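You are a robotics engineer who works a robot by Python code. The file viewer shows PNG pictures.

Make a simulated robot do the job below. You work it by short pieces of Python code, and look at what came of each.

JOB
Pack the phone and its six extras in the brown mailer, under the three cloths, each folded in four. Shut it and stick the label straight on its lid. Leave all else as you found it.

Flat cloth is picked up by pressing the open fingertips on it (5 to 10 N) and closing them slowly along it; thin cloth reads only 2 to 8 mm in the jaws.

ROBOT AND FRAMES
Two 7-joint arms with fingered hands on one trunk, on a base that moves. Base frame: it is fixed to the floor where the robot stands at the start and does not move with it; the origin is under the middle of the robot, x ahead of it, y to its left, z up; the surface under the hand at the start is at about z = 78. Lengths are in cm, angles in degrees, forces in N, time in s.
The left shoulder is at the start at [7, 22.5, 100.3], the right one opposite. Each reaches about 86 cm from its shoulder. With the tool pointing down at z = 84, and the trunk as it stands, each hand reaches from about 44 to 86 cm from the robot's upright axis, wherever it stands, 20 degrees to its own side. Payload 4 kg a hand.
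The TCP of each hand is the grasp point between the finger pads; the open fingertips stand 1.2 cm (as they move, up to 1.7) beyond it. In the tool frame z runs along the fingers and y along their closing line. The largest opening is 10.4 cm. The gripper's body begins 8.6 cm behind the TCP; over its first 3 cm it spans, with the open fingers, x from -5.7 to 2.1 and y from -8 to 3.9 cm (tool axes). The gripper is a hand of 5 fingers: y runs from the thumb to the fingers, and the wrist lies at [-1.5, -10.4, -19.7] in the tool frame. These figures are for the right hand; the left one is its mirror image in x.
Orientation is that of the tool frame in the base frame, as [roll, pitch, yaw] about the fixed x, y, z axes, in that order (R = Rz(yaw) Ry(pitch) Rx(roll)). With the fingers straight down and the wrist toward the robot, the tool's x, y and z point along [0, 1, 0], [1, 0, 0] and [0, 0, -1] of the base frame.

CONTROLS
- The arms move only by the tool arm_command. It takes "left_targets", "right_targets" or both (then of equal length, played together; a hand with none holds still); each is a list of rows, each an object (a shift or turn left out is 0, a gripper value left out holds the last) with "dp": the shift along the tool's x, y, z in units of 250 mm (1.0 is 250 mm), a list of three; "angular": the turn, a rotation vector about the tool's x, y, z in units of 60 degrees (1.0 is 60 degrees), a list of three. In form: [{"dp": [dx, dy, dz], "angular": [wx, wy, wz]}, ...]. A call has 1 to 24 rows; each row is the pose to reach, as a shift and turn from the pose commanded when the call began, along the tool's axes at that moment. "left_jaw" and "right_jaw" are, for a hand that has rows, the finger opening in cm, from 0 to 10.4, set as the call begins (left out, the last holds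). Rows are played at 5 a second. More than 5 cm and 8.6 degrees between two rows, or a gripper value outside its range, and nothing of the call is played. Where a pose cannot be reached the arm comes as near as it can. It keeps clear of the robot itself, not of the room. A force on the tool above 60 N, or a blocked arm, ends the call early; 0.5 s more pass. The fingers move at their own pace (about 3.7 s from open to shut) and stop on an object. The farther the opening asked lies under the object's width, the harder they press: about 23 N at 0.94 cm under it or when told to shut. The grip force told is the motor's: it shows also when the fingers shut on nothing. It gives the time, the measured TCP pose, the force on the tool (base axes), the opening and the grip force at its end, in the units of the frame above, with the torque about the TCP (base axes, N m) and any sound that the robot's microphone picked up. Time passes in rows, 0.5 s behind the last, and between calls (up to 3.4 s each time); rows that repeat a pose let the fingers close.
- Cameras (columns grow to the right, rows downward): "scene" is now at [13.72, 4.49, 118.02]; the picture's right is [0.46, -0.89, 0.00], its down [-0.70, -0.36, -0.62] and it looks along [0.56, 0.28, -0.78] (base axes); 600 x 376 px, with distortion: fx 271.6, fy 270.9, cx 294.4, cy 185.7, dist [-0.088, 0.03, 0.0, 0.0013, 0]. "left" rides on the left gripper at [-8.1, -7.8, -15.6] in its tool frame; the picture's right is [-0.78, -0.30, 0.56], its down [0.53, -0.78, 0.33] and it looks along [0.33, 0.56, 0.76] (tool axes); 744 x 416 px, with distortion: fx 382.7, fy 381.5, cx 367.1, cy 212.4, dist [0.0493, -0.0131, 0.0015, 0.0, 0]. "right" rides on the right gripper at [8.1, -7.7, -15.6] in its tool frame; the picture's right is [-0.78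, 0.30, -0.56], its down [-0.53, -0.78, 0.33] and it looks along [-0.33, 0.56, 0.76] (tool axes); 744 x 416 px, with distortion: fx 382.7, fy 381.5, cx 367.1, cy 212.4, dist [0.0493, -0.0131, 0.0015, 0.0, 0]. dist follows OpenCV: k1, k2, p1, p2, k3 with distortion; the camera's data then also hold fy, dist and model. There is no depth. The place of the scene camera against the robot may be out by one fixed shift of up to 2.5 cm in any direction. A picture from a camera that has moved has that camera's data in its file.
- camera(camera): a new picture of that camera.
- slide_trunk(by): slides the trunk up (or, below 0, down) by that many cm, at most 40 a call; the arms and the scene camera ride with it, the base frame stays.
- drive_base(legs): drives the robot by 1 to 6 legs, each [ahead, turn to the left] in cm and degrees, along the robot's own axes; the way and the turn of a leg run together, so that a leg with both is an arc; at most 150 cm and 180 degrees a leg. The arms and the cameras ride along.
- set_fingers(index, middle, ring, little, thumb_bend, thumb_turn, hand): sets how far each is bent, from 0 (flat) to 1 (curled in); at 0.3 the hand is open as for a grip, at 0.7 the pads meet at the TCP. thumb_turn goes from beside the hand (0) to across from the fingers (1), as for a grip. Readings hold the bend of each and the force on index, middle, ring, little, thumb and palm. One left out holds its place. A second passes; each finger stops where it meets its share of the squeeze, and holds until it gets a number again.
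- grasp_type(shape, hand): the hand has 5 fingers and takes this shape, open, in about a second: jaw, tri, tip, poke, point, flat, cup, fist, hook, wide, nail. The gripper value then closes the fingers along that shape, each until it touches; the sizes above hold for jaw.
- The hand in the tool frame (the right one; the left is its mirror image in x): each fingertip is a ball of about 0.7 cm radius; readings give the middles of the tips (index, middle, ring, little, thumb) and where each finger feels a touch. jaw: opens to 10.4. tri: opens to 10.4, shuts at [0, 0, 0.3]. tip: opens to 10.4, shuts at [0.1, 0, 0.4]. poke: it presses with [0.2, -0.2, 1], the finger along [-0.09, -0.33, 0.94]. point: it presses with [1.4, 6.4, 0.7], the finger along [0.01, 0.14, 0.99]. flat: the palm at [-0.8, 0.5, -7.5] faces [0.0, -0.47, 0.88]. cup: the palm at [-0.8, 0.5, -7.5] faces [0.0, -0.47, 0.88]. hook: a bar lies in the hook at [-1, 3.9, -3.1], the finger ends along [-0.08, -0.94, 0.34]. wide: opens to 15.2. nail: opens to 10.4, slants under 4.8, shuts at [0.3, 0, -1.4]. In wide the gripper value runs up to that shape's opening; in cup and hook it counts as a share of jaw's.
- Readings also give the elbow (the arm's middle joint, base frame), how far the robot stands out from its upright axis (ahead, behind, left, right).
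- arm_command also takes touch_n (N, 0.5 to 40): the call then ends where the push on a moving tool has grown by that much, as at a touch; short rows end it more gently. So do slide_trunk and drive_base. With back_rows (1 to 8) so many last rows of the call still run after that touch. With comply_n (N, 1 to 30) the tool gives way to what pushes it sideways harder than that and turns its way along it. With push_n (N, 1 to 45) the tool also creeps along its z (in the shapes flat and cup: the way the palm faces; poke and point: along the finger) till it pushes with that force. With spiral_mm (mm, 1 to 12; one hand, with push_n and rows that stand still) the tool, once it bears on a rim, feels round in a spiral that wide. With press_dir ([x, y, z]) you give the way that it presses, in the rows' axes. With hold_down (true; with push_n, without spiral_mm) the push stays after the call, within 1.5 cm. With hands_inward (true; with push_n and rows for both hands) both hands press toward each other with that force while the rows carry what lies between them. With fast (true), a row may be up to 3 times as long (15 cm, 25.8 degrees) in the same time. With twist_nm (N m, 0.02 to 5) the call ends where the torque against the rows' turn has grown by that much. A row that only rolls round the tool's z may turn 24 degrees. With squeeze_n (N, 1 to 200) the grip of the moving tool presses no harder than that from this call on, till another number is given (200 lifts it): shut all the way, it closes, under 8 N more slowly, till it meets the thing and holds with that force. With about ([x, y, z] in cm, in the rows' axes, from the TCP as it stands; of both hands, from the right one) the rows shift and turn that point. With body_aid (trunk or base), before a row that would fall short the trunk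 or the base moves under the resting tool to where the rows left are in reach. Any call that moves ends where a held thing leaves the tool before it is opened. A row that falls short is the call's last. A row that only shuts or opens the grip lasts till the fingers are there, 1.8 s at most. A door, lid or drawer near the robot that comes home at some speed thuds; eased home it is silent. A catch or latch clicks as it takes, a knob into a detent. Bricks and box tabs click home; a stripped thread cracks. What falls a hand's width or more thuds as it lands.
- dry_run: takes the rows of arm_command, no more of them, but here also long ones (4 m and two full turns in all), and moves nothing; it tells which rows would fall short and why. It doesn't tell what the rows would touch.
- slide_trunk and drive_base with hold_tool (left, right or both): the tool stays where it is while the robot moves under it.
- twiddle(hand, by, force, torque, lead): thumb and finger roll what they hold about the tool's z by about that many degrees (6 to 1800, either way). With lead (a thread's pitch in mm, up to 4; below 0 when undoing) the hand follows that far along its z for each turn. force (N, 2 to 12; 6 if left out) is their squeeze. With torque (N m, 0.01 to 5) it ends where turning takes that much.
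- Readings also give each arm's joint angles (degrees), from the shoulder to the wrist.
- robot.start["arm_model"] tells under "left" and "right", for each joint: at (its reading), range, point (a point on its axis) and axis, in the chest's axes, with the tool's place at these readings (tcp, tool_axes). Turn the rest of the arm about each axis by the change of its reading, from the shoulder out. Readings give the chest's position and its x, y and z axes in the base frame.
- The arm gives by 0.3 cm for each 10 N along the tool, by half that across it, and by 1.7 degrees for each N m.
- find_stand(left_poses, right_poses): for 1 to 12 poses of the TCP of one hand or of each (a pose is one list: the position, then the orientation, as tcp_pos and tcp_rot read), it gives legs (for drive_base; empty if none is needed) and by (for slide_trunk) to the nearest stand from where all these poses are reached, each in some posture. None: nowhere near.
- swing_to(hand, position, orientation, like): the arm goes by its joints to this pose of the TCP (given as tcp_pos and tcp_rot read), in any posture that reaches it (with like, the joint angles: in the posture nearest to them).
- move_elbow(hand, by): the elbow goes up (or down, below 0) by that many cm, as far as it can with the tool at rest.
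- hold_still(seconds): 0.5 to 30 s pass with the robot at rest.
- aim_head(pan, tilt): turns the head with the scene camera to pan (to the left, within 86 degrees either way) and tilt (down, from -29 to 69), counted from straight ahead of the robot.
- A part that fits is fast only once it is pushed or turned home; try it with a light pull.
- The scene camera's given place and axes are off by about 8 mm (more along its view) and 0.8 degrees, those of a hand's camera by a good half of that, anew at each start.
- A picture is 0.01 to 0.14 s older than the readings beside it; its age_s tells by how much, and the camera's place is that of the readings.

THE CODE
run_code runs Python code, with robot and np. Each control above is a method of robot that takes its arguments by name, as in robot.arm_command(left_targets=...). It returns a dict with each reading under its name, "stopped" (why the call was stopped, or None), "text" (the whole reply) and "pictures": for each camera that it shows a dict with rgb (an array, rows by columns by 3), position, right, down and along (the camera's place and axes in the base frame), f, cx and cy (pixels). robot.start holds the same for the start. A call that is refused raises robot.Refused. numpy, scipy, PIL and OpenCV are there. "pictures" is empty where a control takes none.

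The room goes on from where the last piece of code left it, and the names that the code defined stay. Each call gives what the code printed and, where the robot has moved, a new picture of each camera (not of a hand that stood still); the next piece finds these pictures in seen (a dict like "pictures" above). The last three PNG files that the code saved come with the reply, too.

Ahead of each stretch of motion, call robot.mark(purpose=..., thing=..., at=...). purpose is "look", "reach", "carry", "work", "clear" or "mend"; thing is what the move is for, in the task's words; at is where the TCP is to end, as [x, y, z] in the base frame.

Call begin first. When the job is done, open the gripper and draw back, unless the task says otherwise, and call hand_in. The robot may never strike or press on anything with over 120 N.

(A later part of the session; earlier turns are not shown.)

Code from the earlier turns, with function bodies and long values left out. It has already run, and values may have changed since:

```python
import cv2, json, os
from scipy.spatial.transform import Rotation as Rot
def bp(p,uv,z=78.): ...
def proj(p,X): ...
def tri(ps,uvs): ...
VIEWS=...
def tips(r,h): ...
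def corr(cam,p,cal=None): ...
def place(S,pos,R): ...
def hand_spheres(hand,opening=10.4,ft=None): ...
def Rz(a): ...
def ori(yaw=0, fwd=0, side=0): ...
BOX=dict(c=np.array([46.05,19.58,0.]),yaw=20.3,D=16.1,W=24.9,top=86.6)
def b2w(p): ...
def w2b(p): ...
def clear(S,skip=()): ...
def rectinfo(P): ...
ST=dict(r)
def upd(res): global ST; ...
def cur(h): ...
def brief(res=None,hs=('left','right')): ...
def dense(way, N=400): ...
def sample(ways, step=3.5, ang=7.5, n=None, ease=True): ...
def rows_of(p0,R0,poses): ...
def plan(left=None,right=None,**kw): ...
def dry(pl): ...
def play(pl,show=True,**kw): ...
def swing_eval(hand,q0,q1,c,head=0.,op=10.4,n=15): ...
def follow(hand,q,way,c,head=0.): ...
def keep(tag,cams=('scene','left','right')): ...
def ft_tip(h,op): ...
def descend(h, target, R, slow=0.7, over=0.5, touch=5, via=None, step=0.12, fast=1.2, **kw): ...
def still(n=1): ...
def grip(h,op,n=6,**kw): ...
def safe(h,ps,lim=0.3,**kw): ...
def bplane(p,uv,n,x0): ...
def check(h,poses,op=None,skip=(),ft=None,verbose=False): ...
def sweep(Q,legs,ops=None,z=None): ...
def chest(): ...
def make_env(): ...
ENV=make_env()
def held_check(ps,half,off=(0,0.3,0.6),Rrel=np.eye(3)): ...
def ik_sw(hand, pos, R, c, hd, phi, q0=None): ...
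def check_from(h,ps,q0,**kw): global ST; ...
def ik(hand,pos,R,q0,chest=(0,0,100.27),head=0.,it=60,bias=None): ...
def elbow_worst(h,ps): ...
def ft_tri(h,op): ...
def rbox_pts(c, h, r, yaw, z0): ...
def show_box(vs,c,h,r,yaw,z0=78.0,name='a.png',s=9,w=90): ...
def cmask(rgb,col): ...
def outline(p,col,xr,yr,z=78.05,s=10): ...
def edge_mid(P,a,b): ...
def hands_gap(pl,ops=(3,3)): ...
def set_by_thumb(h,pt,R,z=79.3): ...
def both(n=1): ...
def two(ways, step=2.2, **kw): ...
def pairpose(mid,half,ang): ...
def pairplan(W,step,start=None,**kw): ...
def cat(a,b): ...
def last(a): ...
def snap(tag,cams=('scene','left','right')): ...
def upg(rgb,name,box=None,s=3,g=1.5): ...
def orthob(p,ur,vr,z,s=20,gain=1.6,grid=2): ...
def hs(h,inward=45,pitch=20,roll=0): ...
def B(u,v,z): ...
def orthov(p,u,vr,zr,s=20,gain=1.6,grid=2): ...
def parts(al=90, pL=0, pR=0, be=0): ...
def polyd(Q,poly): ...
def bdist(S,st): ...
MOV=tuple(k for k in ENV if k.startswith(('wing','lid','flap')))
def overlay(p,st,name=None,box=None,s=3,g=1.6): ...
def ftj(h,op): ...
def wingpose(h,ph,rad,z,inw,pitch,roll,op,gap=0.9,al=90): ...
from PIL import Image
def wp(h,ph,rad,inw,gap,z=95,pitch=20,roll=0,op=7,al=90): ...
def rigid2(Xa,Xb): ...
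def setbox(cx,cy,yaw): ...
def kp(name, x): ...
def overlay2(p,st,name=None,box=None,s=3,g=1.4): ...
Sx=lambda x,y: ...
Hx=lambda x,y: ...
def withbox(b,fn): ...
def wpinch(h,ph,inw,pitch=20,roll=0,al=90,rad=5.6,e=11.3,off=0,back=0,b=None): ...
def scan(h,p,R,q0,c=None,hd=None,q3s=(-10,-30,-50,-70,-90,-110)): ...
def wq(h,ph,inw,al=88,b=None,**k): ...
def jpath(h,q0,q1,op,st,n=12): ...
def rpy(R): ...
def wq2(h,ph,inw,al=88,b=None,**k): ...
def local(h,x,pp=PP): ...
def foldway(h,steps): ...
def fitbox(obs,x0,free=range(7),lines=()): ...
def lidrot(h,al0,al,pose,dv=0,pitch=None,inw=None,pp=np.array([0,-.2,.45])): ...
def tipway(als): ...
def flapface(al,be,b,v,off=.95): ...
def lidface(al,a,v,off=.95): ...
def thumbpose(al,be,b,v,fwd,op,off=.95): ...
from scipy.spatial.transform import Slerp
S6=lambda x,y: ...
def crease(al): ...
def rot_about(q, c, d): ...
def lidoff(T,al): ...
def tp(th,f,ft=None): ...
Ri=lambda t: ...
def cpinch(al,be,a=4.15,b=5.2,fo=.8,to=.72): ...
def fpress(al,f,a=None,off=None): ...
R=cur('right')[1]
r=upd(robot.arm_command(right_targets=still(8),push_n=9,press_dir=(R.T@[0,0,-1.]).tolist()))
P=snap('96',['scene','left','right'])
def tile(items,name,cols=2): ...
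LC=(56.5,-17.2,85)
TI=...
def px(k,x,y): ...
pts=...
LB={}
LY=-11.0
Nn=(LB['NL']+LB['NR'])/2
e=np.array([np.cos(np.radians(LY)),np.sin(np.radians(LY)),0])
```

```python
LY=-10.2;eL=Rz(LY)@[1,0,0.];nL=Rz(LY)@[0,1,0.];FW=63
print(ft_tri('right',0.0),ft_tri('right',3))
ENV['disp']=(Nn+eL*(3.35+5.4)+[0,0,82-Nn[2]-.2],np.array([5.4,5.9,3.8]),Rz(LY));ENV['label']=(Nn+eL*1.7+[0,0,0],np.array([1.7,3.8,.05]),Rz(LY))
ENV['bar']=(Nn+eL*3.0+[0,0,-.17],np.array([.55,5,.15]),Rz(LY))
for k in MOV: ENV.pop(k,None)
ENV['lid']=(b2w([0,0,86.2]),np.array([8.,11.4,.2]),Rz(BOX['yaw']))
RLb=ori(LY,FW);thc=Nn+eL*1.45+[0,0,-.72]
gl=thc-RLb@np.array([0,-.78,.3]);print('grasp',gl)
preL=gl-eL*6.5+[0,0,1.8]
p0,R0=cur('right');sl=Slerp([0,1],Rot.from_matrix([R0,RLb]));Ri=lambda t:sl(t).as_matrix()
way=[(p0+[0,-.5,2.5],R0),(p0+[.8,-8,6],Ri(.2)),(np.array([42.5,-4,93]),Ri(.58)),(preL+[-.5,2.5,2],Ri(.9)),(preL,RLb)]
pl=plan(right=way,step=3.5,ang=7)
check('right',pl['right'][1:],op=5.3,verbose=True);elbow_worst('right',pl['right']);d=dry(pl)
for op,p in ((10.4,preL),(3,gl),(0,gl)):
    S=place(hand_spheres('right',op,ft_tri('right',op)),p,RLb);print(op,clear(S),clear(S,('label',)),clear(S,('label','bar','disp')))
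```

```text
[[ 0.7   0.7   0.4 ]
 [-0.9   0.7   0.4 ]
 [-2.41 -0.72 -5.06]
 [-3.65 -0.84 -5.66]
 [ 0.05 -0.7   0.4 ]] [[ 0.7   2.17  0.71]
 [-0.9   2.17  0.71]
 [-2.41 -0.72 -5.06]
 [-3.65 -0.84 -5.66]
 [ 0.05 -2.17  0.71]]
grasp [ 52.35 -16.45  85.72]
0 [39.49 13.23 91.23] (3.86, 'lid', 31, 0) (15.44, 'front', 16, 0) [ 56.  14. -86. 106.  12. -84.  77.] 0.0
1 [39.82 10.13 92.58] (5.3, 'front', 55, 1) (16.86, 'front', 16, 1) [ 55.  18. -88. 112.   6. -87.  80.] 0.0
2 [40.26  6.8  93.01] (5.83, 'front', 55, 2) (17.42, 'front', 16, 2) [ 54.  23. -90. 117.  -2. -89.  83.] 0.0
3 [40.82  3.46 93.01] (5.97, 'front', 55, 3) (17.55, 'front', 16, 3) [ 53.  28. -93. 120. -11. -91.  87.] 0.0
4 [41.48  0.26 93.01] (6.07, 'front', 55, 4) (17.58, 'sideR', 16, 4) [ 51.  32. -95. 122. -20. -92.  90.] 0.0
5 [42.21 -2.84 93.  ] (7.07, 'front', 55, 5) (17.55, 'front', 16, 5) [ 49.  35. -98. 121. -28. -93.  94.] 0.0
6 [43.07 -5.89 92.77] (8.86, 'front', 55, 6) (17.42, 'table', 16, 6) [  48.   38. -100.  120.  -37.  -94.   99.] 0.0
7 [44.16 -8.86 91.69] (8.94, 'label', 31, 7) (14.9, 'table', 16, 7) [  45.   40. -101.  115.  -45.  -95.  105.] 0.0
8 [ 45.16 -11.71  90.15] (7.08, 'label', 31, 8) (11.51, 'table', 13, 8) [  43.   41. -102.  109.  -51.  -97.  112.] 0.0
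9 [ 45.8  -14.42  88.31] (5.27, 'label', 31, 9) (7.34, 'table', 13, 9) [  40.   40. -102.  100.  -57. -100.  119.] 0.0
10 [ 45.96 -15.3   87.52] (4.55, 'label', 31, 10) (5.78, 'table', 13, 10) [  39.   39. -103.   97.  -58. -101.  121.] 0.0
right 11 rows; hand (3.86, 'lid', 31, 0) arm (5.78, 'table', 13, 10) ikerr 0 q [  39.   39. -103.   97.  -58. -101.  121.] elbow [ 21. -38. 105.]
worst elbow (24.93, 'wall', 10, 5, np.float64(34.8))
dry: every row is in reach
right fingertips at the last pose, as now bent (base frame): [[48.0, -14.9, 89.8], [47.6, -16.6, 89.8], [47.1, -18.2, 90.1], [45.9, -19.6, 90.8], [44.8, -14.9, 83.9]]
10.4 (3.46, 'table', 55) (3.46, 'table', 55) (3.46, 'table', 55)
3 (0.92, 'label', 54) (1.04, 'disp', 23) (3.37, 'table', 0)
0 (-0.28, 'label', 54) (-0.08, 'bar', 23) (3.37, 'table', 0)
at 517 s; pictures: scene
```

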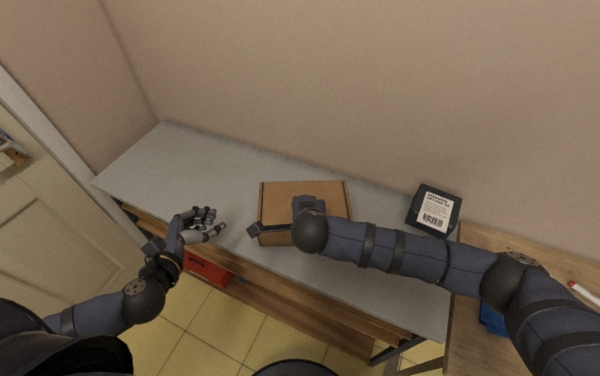

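```python
robot.mark(purpose='reach',thing='the label',at=gl.round(1).tolist())
play(pl,show=False)
r=upd(robot.grasp_type(shape='tri',hand='right'));brief(r,('right',))
P=snap('97',['scene','left','right'])
upg(P['scene']['rgb'],'a.png',(230,150,480,290),5,1.4)
upg(P['left']['rgb'],'b.png',(350,200,744,416),4,1.2)
def mark(p,X,name,box=None,s=2,g=1.2):
    im=cv2.resize(np.clip(p['rgb'].astype(float)*g,0,255).astype(np.uint8),None,fx=s,fy=s,interpolation=cv2.INTER_CUBIC)
    for uv in proj(p,np.array(X)): cv2.drawMarker(im,tuple(((uv+.5)*s-.5).round().astype(int).tolist()),(255,0,0),cv2.MARKER_CROSS,12,1)
    if box is not None: im=im[box[1]*s:box[3]*s,box[0]*s:box[2]*s]
    Image.fromarray(im).save(name)
mark(P['right'],list(LB.values())+list(tips(ST,'right')),'c.png')
```

```text
t 520.9 stopped: None | base [-7.49, 1.1, 7.0] chest [-7.4, 0.7, 126.26]
  right [46.06, -15.19, 87.09] [117.7, 0.2, 80.0] F [2.9, 0.2, -2.8] open 9.55 grip 0.0 tri ff [0.0, 0.0, 0.0, 0.0, 0.0, 0.0] q [38.6, 39.0, -102.2, 96.8, -58.0, -100.0, 121.3] el [20.8, -37.9, 105.0]
at 521 s; pictures: scene, right, a.png, b.png, c.png
```

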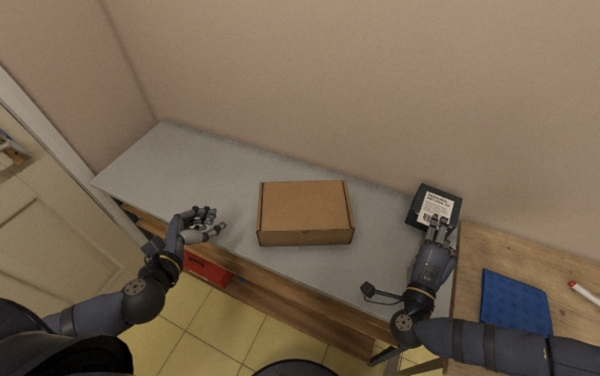

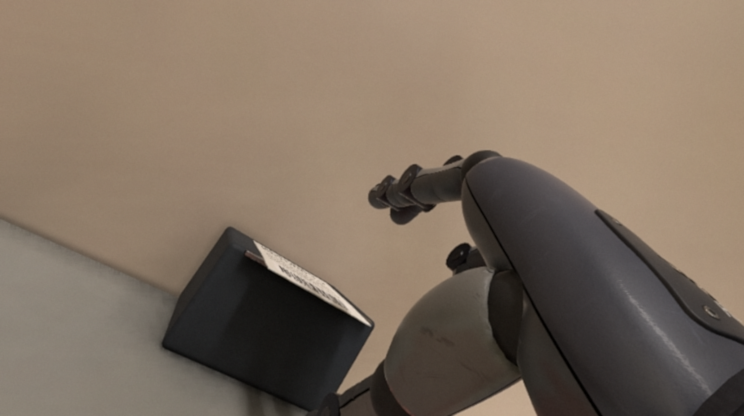

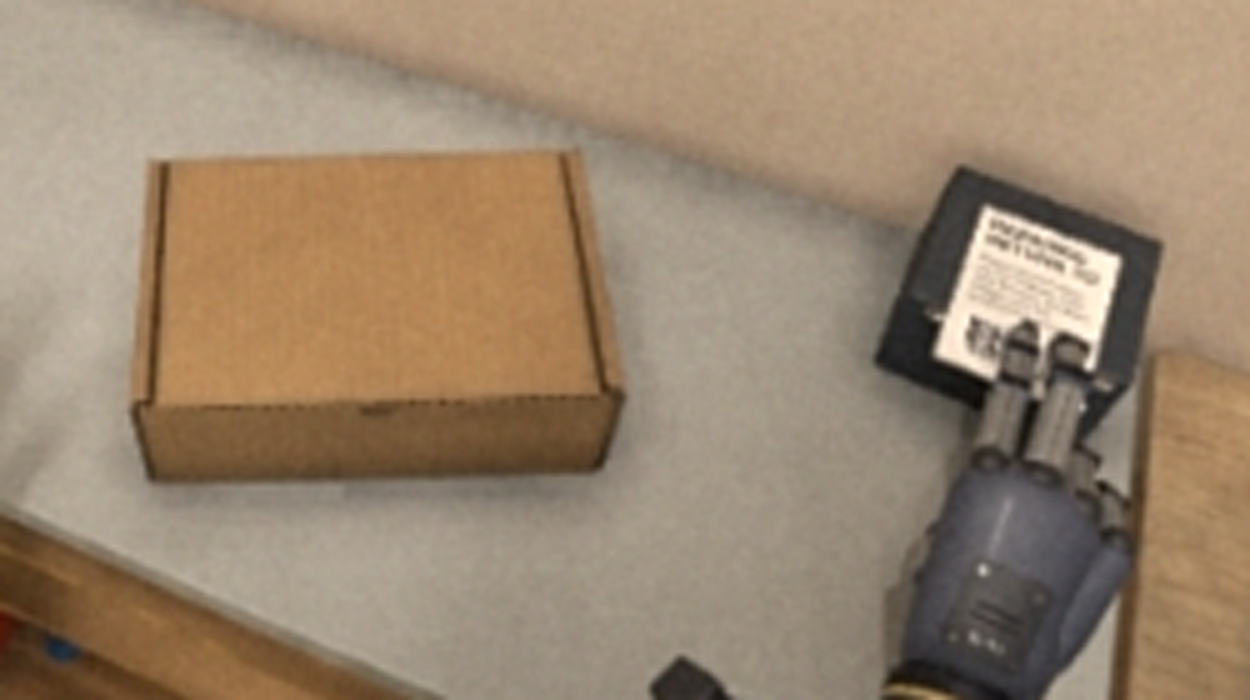

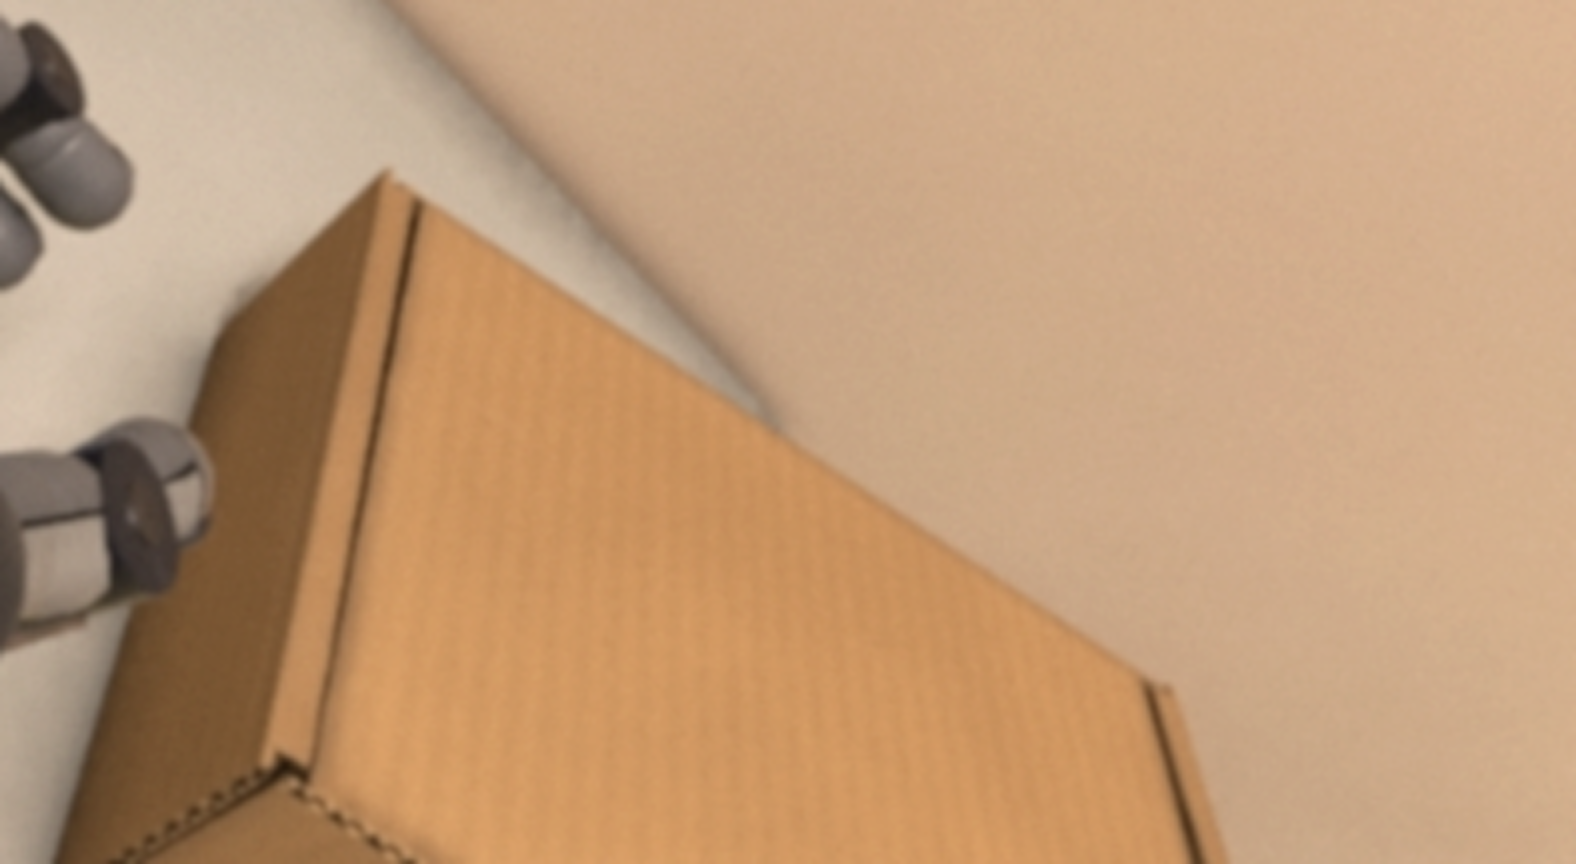

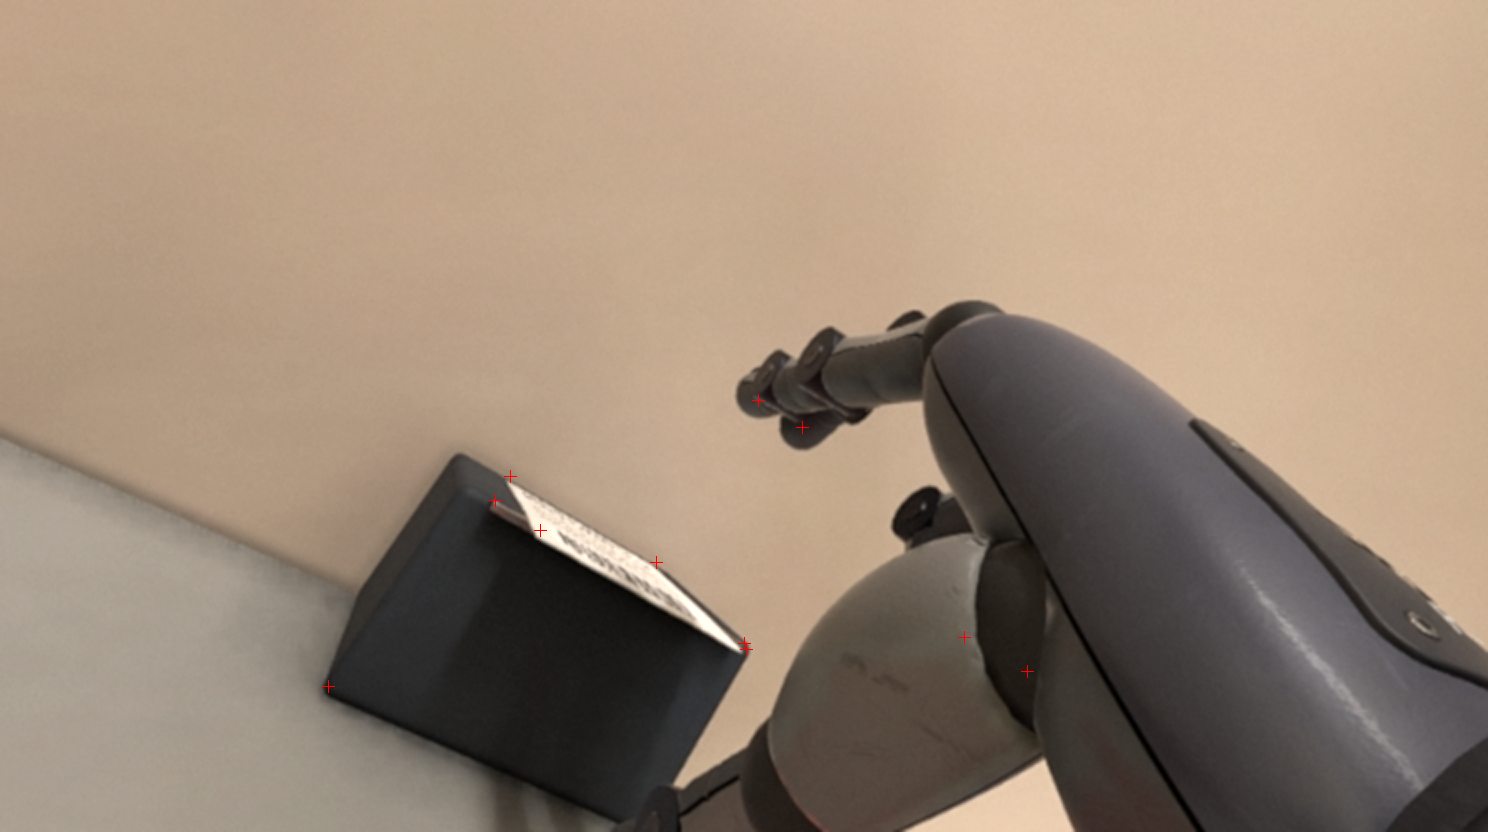

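```python
gl=gl+[0,0,-.2]-eL*.1
pl=plan(right=[(gl-eL*3+[0,0,.2],RLb),(gl,RLb)],n=12)
play(pl,right_jaw=2.6)
print(ST['right_fingertips'],tips(ST,'right').round(2),gl)
P=snap('98',['scene','right'])
upg(P['scene']['rgb'],'a.png',(380,170,480,290),7,1.4)
mark(P['right'],list(LB.values())+list(tips(ST,'right')),'c.png',(180,180,520,416),4,1.4)
```

```text
t 525.7 stopped: None | base [-7.49, 1.1, 7.0] chest [-7.4, 0.71, 126.37]
  right [52.32, -16.45, 85.45] [116.8, -0.3, 79.9] F [2.8, 1.2, -3.5] open 2.3 grip 0.1 tri ff [0.0, 0.0, 0.1, 0.1, 0.0, 0.1] q [41.0, 36.1, -100.0, 83.9, -55.4, -91.8, 128.5] el [22.2, -36.4, 105.2]
  >> ["right joints allow a turn about the tool's z of: [130.0, -320.0]"]
[[0.76, 2.0, 0.47], [-0.86, 2.03, 0.39], [-2.4, -0.61, -5.63], [-3.74, -0.78, -6.16], [0.05, -2.08, 0.29]] [[ 53.75 -15.94  87.03]
 [ 53.41 -17.53  87.08]
 [ 46.68 -17.89  87.43]
 [ 45.9  -19.12  87.51]
 [ 51.66 -16.27  83.46]] [ 52.26 -16.43  85.52]
at 526 s; pictures: scene, right, a.png, c.png
```

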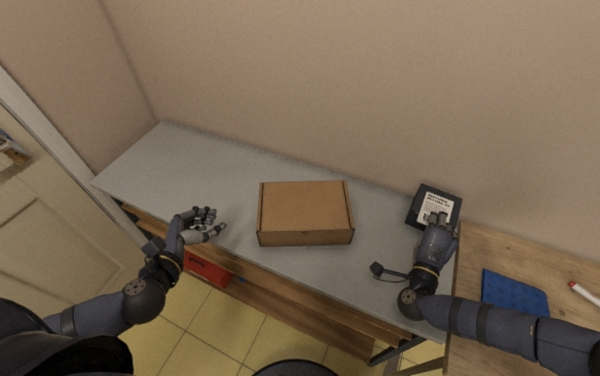

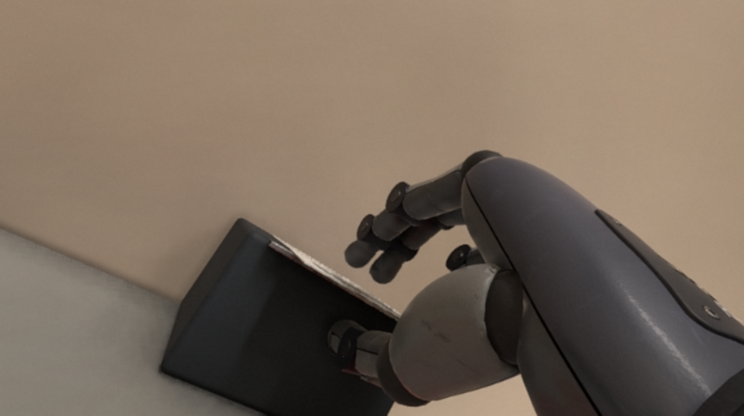

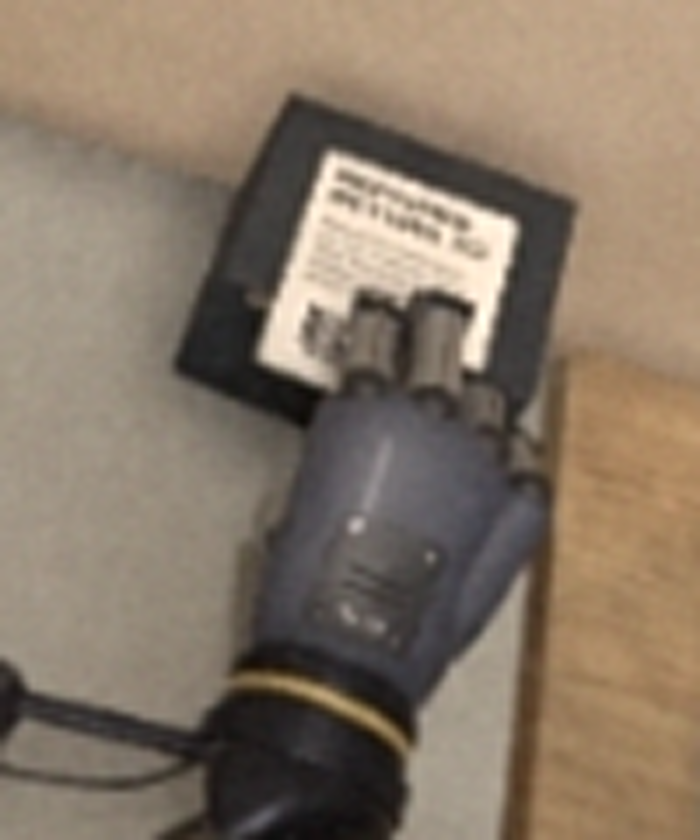

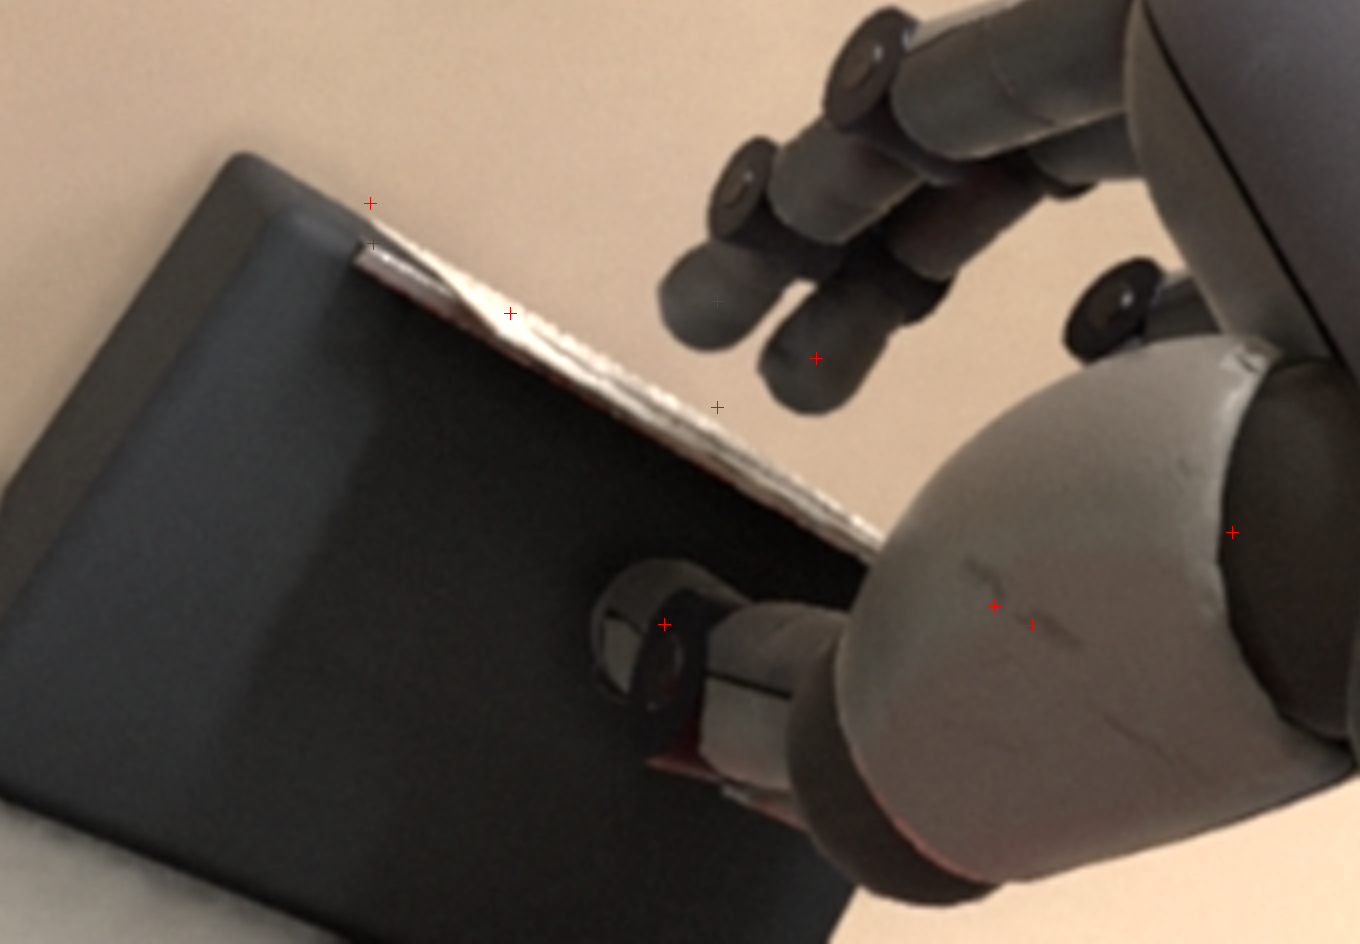

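```python
grip('right',0,6,squeeze_n=12)
print(ST['right_fingertips'],tips(ST,'right').round(2))
P=snap('99',['scene','right'])
upg(P['scene']['rgb'],'a.png',(380,170,480,290),7,1.4)
upg(P['right']['rgb'],'c.png',(180,180,520,416),4,1.4)
```

```text
t 528.0 stopped: None | base [-7.48, 1.1, 7.0] chest [-7.43, 0.73, 126.37]
  right [52.34, -16.45, 85.7] [116.5, -0.1, 79.9] F [4.3, 0.6, 1.3] open 0.26 grip 12.1 tri ff [3.9, 8.7, 0.0, 0.0, 7.6, 0.1] q [41.1, 36.2, -100.0, 84.1, -55.6, -92.0, 128.1] el [22.3, -36.4, 105.2]
  >> ['left_mean force: [0.44, -0.42, 0.61]', 'right_mean force: [3.0, 0.76, -1.17]', 'right_touch: [[0.86, 0.3, 0.51], [-0.55, 0.35, 0.94], -, -, [-0.02, 0.04, -0.05]]', "right joints allow a turn about the tool's z of: [130.0, -320.0]"]
[[0.86, 0.66, 0.36], [-0.8, 0.76, 0.42], [-2.51, -0.69, -6.31], [-3.76, -0.7, -6.93], [0.02, -0.54, 0.25]] [[ 53.1  -15.71  86.13]
 [ 52.9  -17.36  86.19]
 [ 46.04 -17.88  87.89]
 [ 45.27 -19.01  88.16]
 [ 52.33 -16.43  85.11]]
at 528 s; pictures: scene, right, a.png, c.png
```

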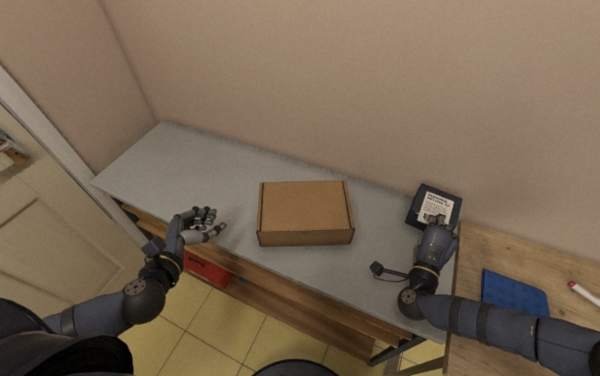

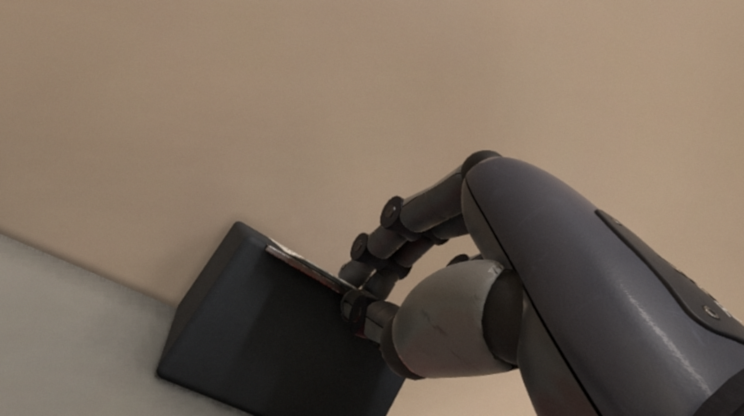

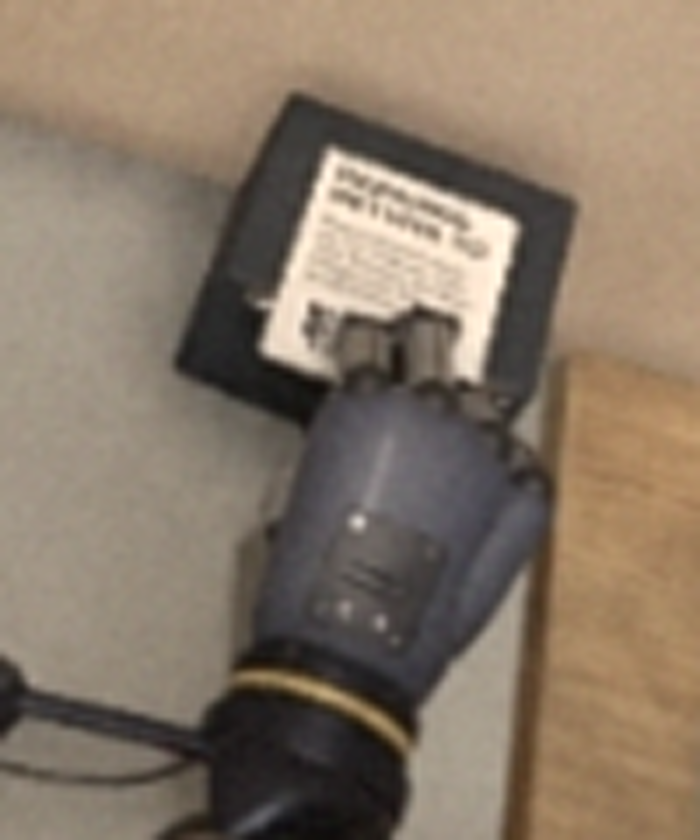

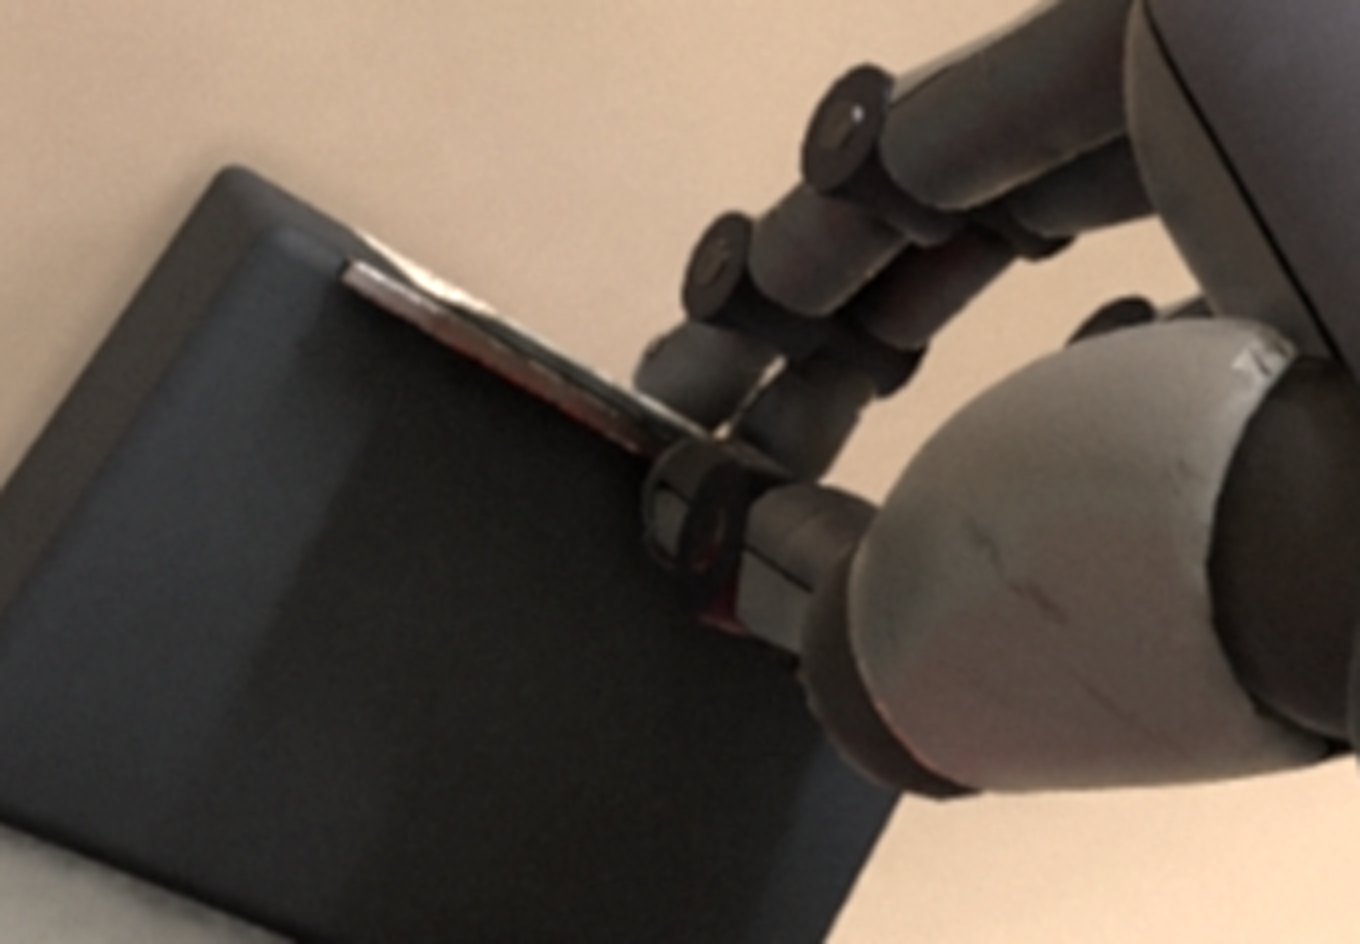

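```python
p0,R0=cur('right')
robot.mark(purpose='work',thing='peel the label off its dispenser',at=(p0+eL*1.8+[0,0,7]).round(1).tolist())
ps=[(p0+eL*.3*h+[0,0,h],R0) for h in (.3,.8,1.4,2.0,2.6,3.0)]
play({'right':ps})
P=snap('100',['scene','right'])
upg(P['scene']['rgb'],'a.png',(380,160,480,280),7,1.4)
upg(P['right']['rgb'],'c.png',(180,180,520,416),4,1.4)
```

```text
t 529.5 stopped: None | base [-7.49, 1.1, 7.0] chest [-7.42, 0.7, 126.37]
  right [53.17, -16.6, 88.53] [116.9, 0.0, 80.0] F [0.9, -0.6, -3.1] open 0.26 grip 12.0 tri ff [3.5, 5.8, 0.1, 0.0, 9.5, 0.1] q [43.2, 39.1, -98.4, 89.6, -54.3, -90.7, 124.5] el [22.6, -37.7, 106.6]
  >> ['right_touch: [[0.83, 0.23, 0.21], [-0.79, 0.12, 0.27], -, -, [0.07, 0.09, 0.21]]', "right joints allow a turn about the tool's z of: [130.0, -320.0]"]
at 530 s; pictures: scene, right, a.png, c.png
```

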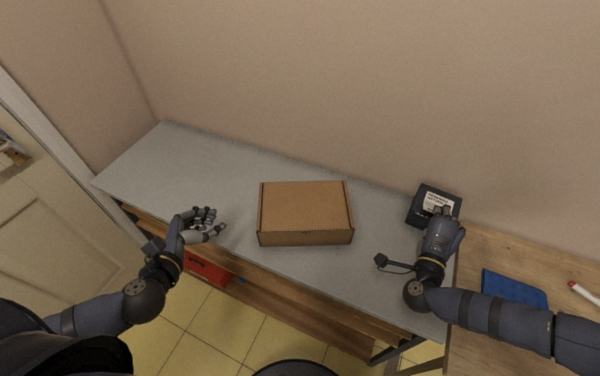

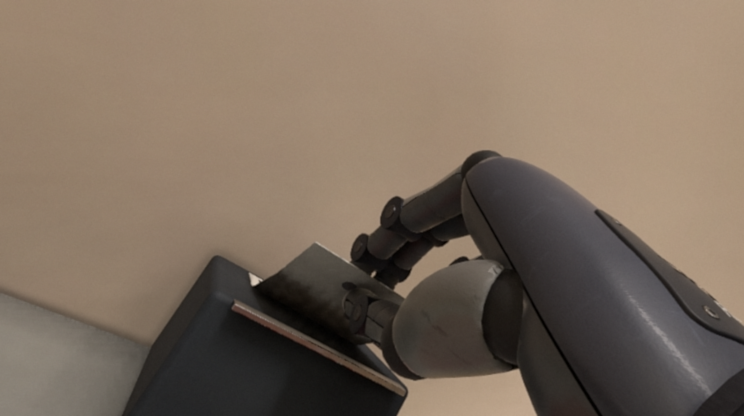

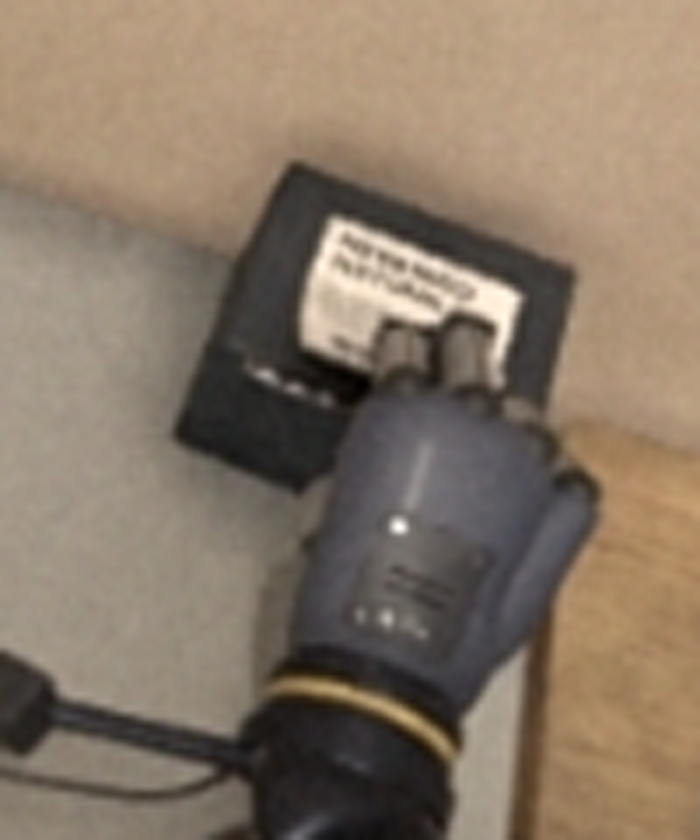

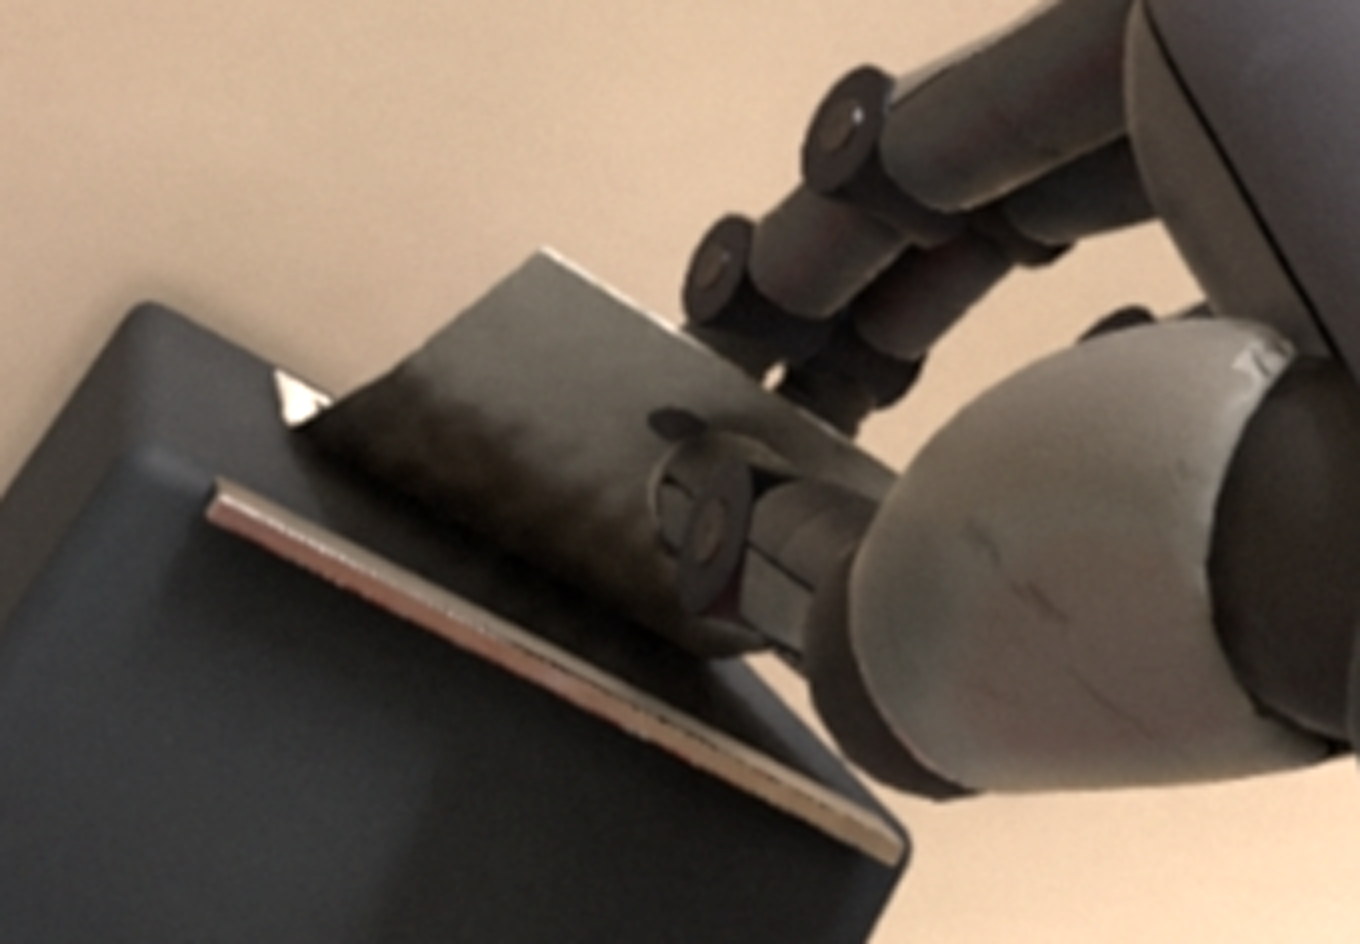

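```python
ps=[(p0+eL*f+[0,0,h],R0) for h,f in ((3.5,1.05),(4.3,1.3),(5.1,1.55),(5.9,1.8),(6.7,2.05),(7.5,2.3),(8.1,2.45))]
play({'right':ps})
P=snap('101',['scene','right'])
upg(P['scene']['rgb'],'a.png',(380,150,490,280),7,1.4)
upg(P['right']['rgb'],'c.png',(100,180,520,416),3,1.4)
```

```text
t 531.4 stopped: None | base [-7.49, 1.1, 7.0] chest [-7.4, 0.71, 126.41]
  right [54.76, -16.87, 93.73] [116.5, -0.3, 79.9] F [2.4, -0.2, -3.9] open 0.26 grip 12.2 tri ff [4.0, 5.2, 0.0, 0.0, 9.9, 0.1] q [47.7, 43.1, -96.7, 97.1, -51.5, -89.2, 119.5] el [23.3, -39.5, 109.1]
  >> ['right_touch: [[0.81, 0.18, 0.12], [-0.78, 0.11, 0.38], -, -, [0.0, 0.08, 0.17]]', "right joints allow a turn about the tool's z of: [140.0, -320.0]"]
at 531 s; pictures: scene, right, a.png, c.png
```

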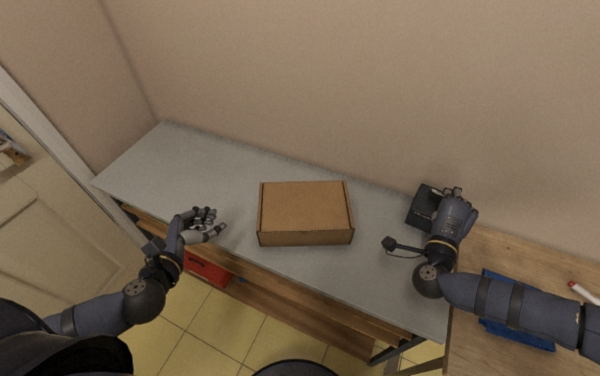

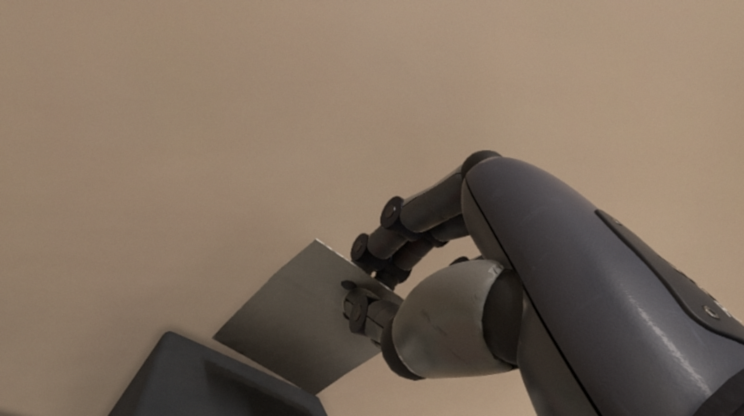

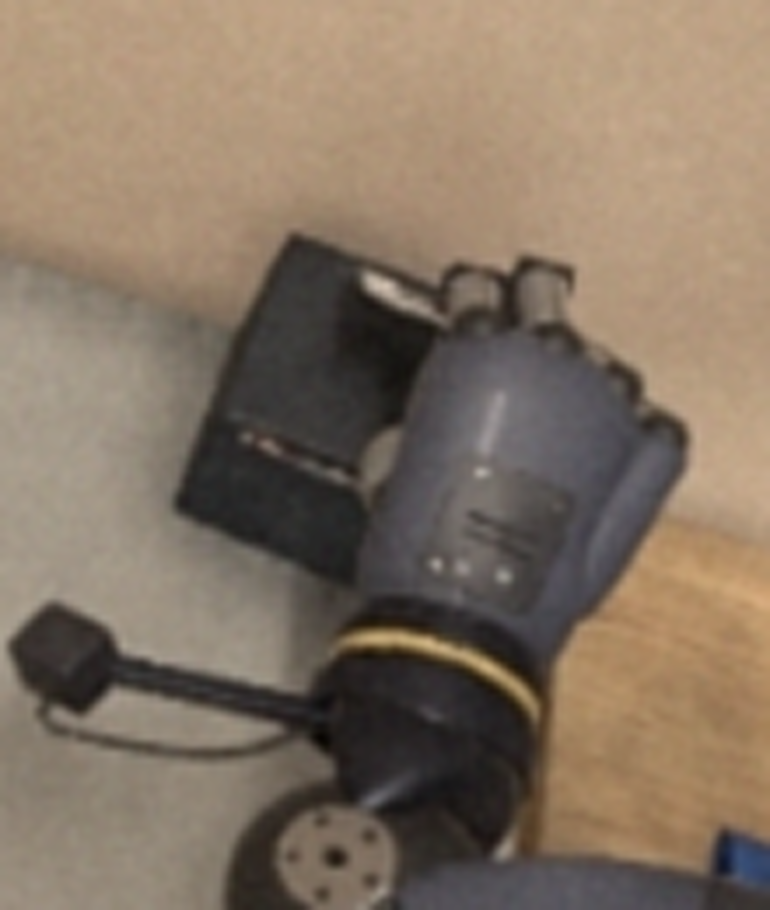

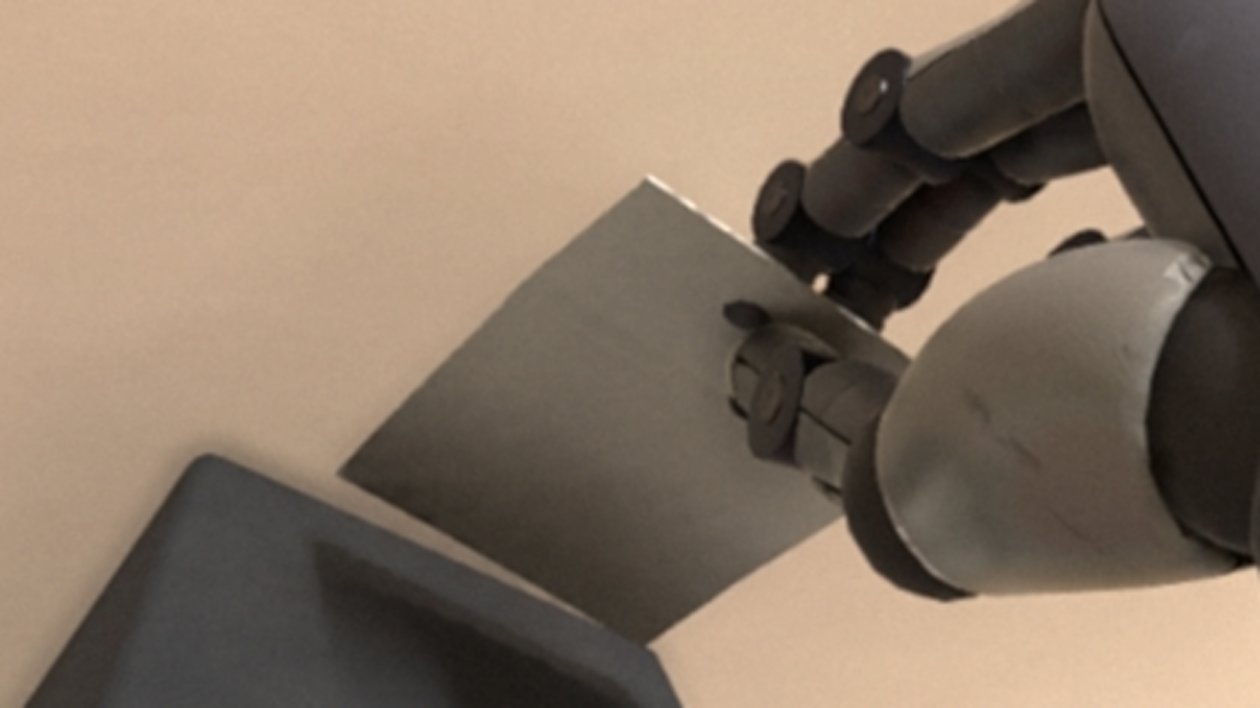

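```python
p=P['right'];pr,Rr=cur('right')
def ray(p,uv):
    X=bp(p,uv,p['position'][2]-1);d=X-p['position'];return d/np.linalg.norm(d)
C3=lambda x,y:np.array([100+x/3,180+y/3])-.333
def atx(uv,x):
    o=Rr.T@(p['position']-pr);a=bp(p,uv,p['position'][2]-1)-p['position'];d=Rr.T@a
    if d@[-.33,.56,.76]<0: d=-d
    return o+d*(x-o[0])/d[0]
for nm,uv,x in (('NL',C3(650,178),3.85),('kink',C3(512,290),3.85),('FL',C3(338,473),3.85),('FR?',C3(645,646),-3.75)): print(nm,atx(uv,x).round(2))
FWP=72;RP=ori(BOX['yaw'],FWP);preP=B(-3.2,0.1,94.2)
YL=BOX['yaw']-55;RLp=ori(YL,-8);hovL=B(2.5,8.0,95)
sl=Slerp([0,1],Rot.from_matrix([Rr,RP]));pl0,Rl0=cur('left');sl2=Slerp([0,1],Rot.from_matrix([Rl0,RLp]))
wayR=[(pr+[-1,1,2],sl(.05).as_matrix()),(np.array([49,-5,97]),sl(.4).as_matrix()),(np.array([44.8,8,96]),sl(.85).as_matrix()),(preP,RP)]
wayL=[(B(-5,16,96),sl2(.45).as_matrix()),(hovL,RLp)]
pl=plan(left=wayL,right=wayR,step=2.8,ang=7)
check('right',pl['right'],op=.3,ft=ft_tri('right',.3));check('left',pl['left'],op=5);hands_gap(pl,(5,.3));d=dry(pl)
for k,pp in (('hover',hovL),('press',B(1.2,3.2,87.5))):
    A_=place(hand_spheres('left',5),pp,RLp);print(k,w2b(place(np.c_[ftj('left',5),np.zeros(5)],pp,RLp)[:,:3]).round(1).tolist())
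    for z in (94.2,89):
        B_=place(hand_spheres('right',.3,ft_tri('right',.3)),B(-3.8,0,z),RP);D=np.linalg.norm(A_[:,None,:3]-B_[None,:,:3],axis=2)-A_[:,None,3]-B_[None,:,3];print(z,D.min().round(1))
```

```text
Traceback (most recent call last):
  File "code2", line 10, in bp
    d=ray(p,uv); o=np.array(p['position'],float)
  File "code218", line 4, in ray
    X=bp(p,uv,p['position'][2]-1);d=X-p['position'];return d/np.linalg.norm(d)
  File "code2", line 10, in bp
    d=ray(p,uv); o=np.array(p['position'],float)
  File "code218", line 4, in ray
    X=bp(p,uv,p['position'][2]-1);d=X-p['position'];return d/np.linalg.norm(d)
RecursionError: maximum recursion depth exceeded
at 531 s; pictures: none, as the robot has not moved
```

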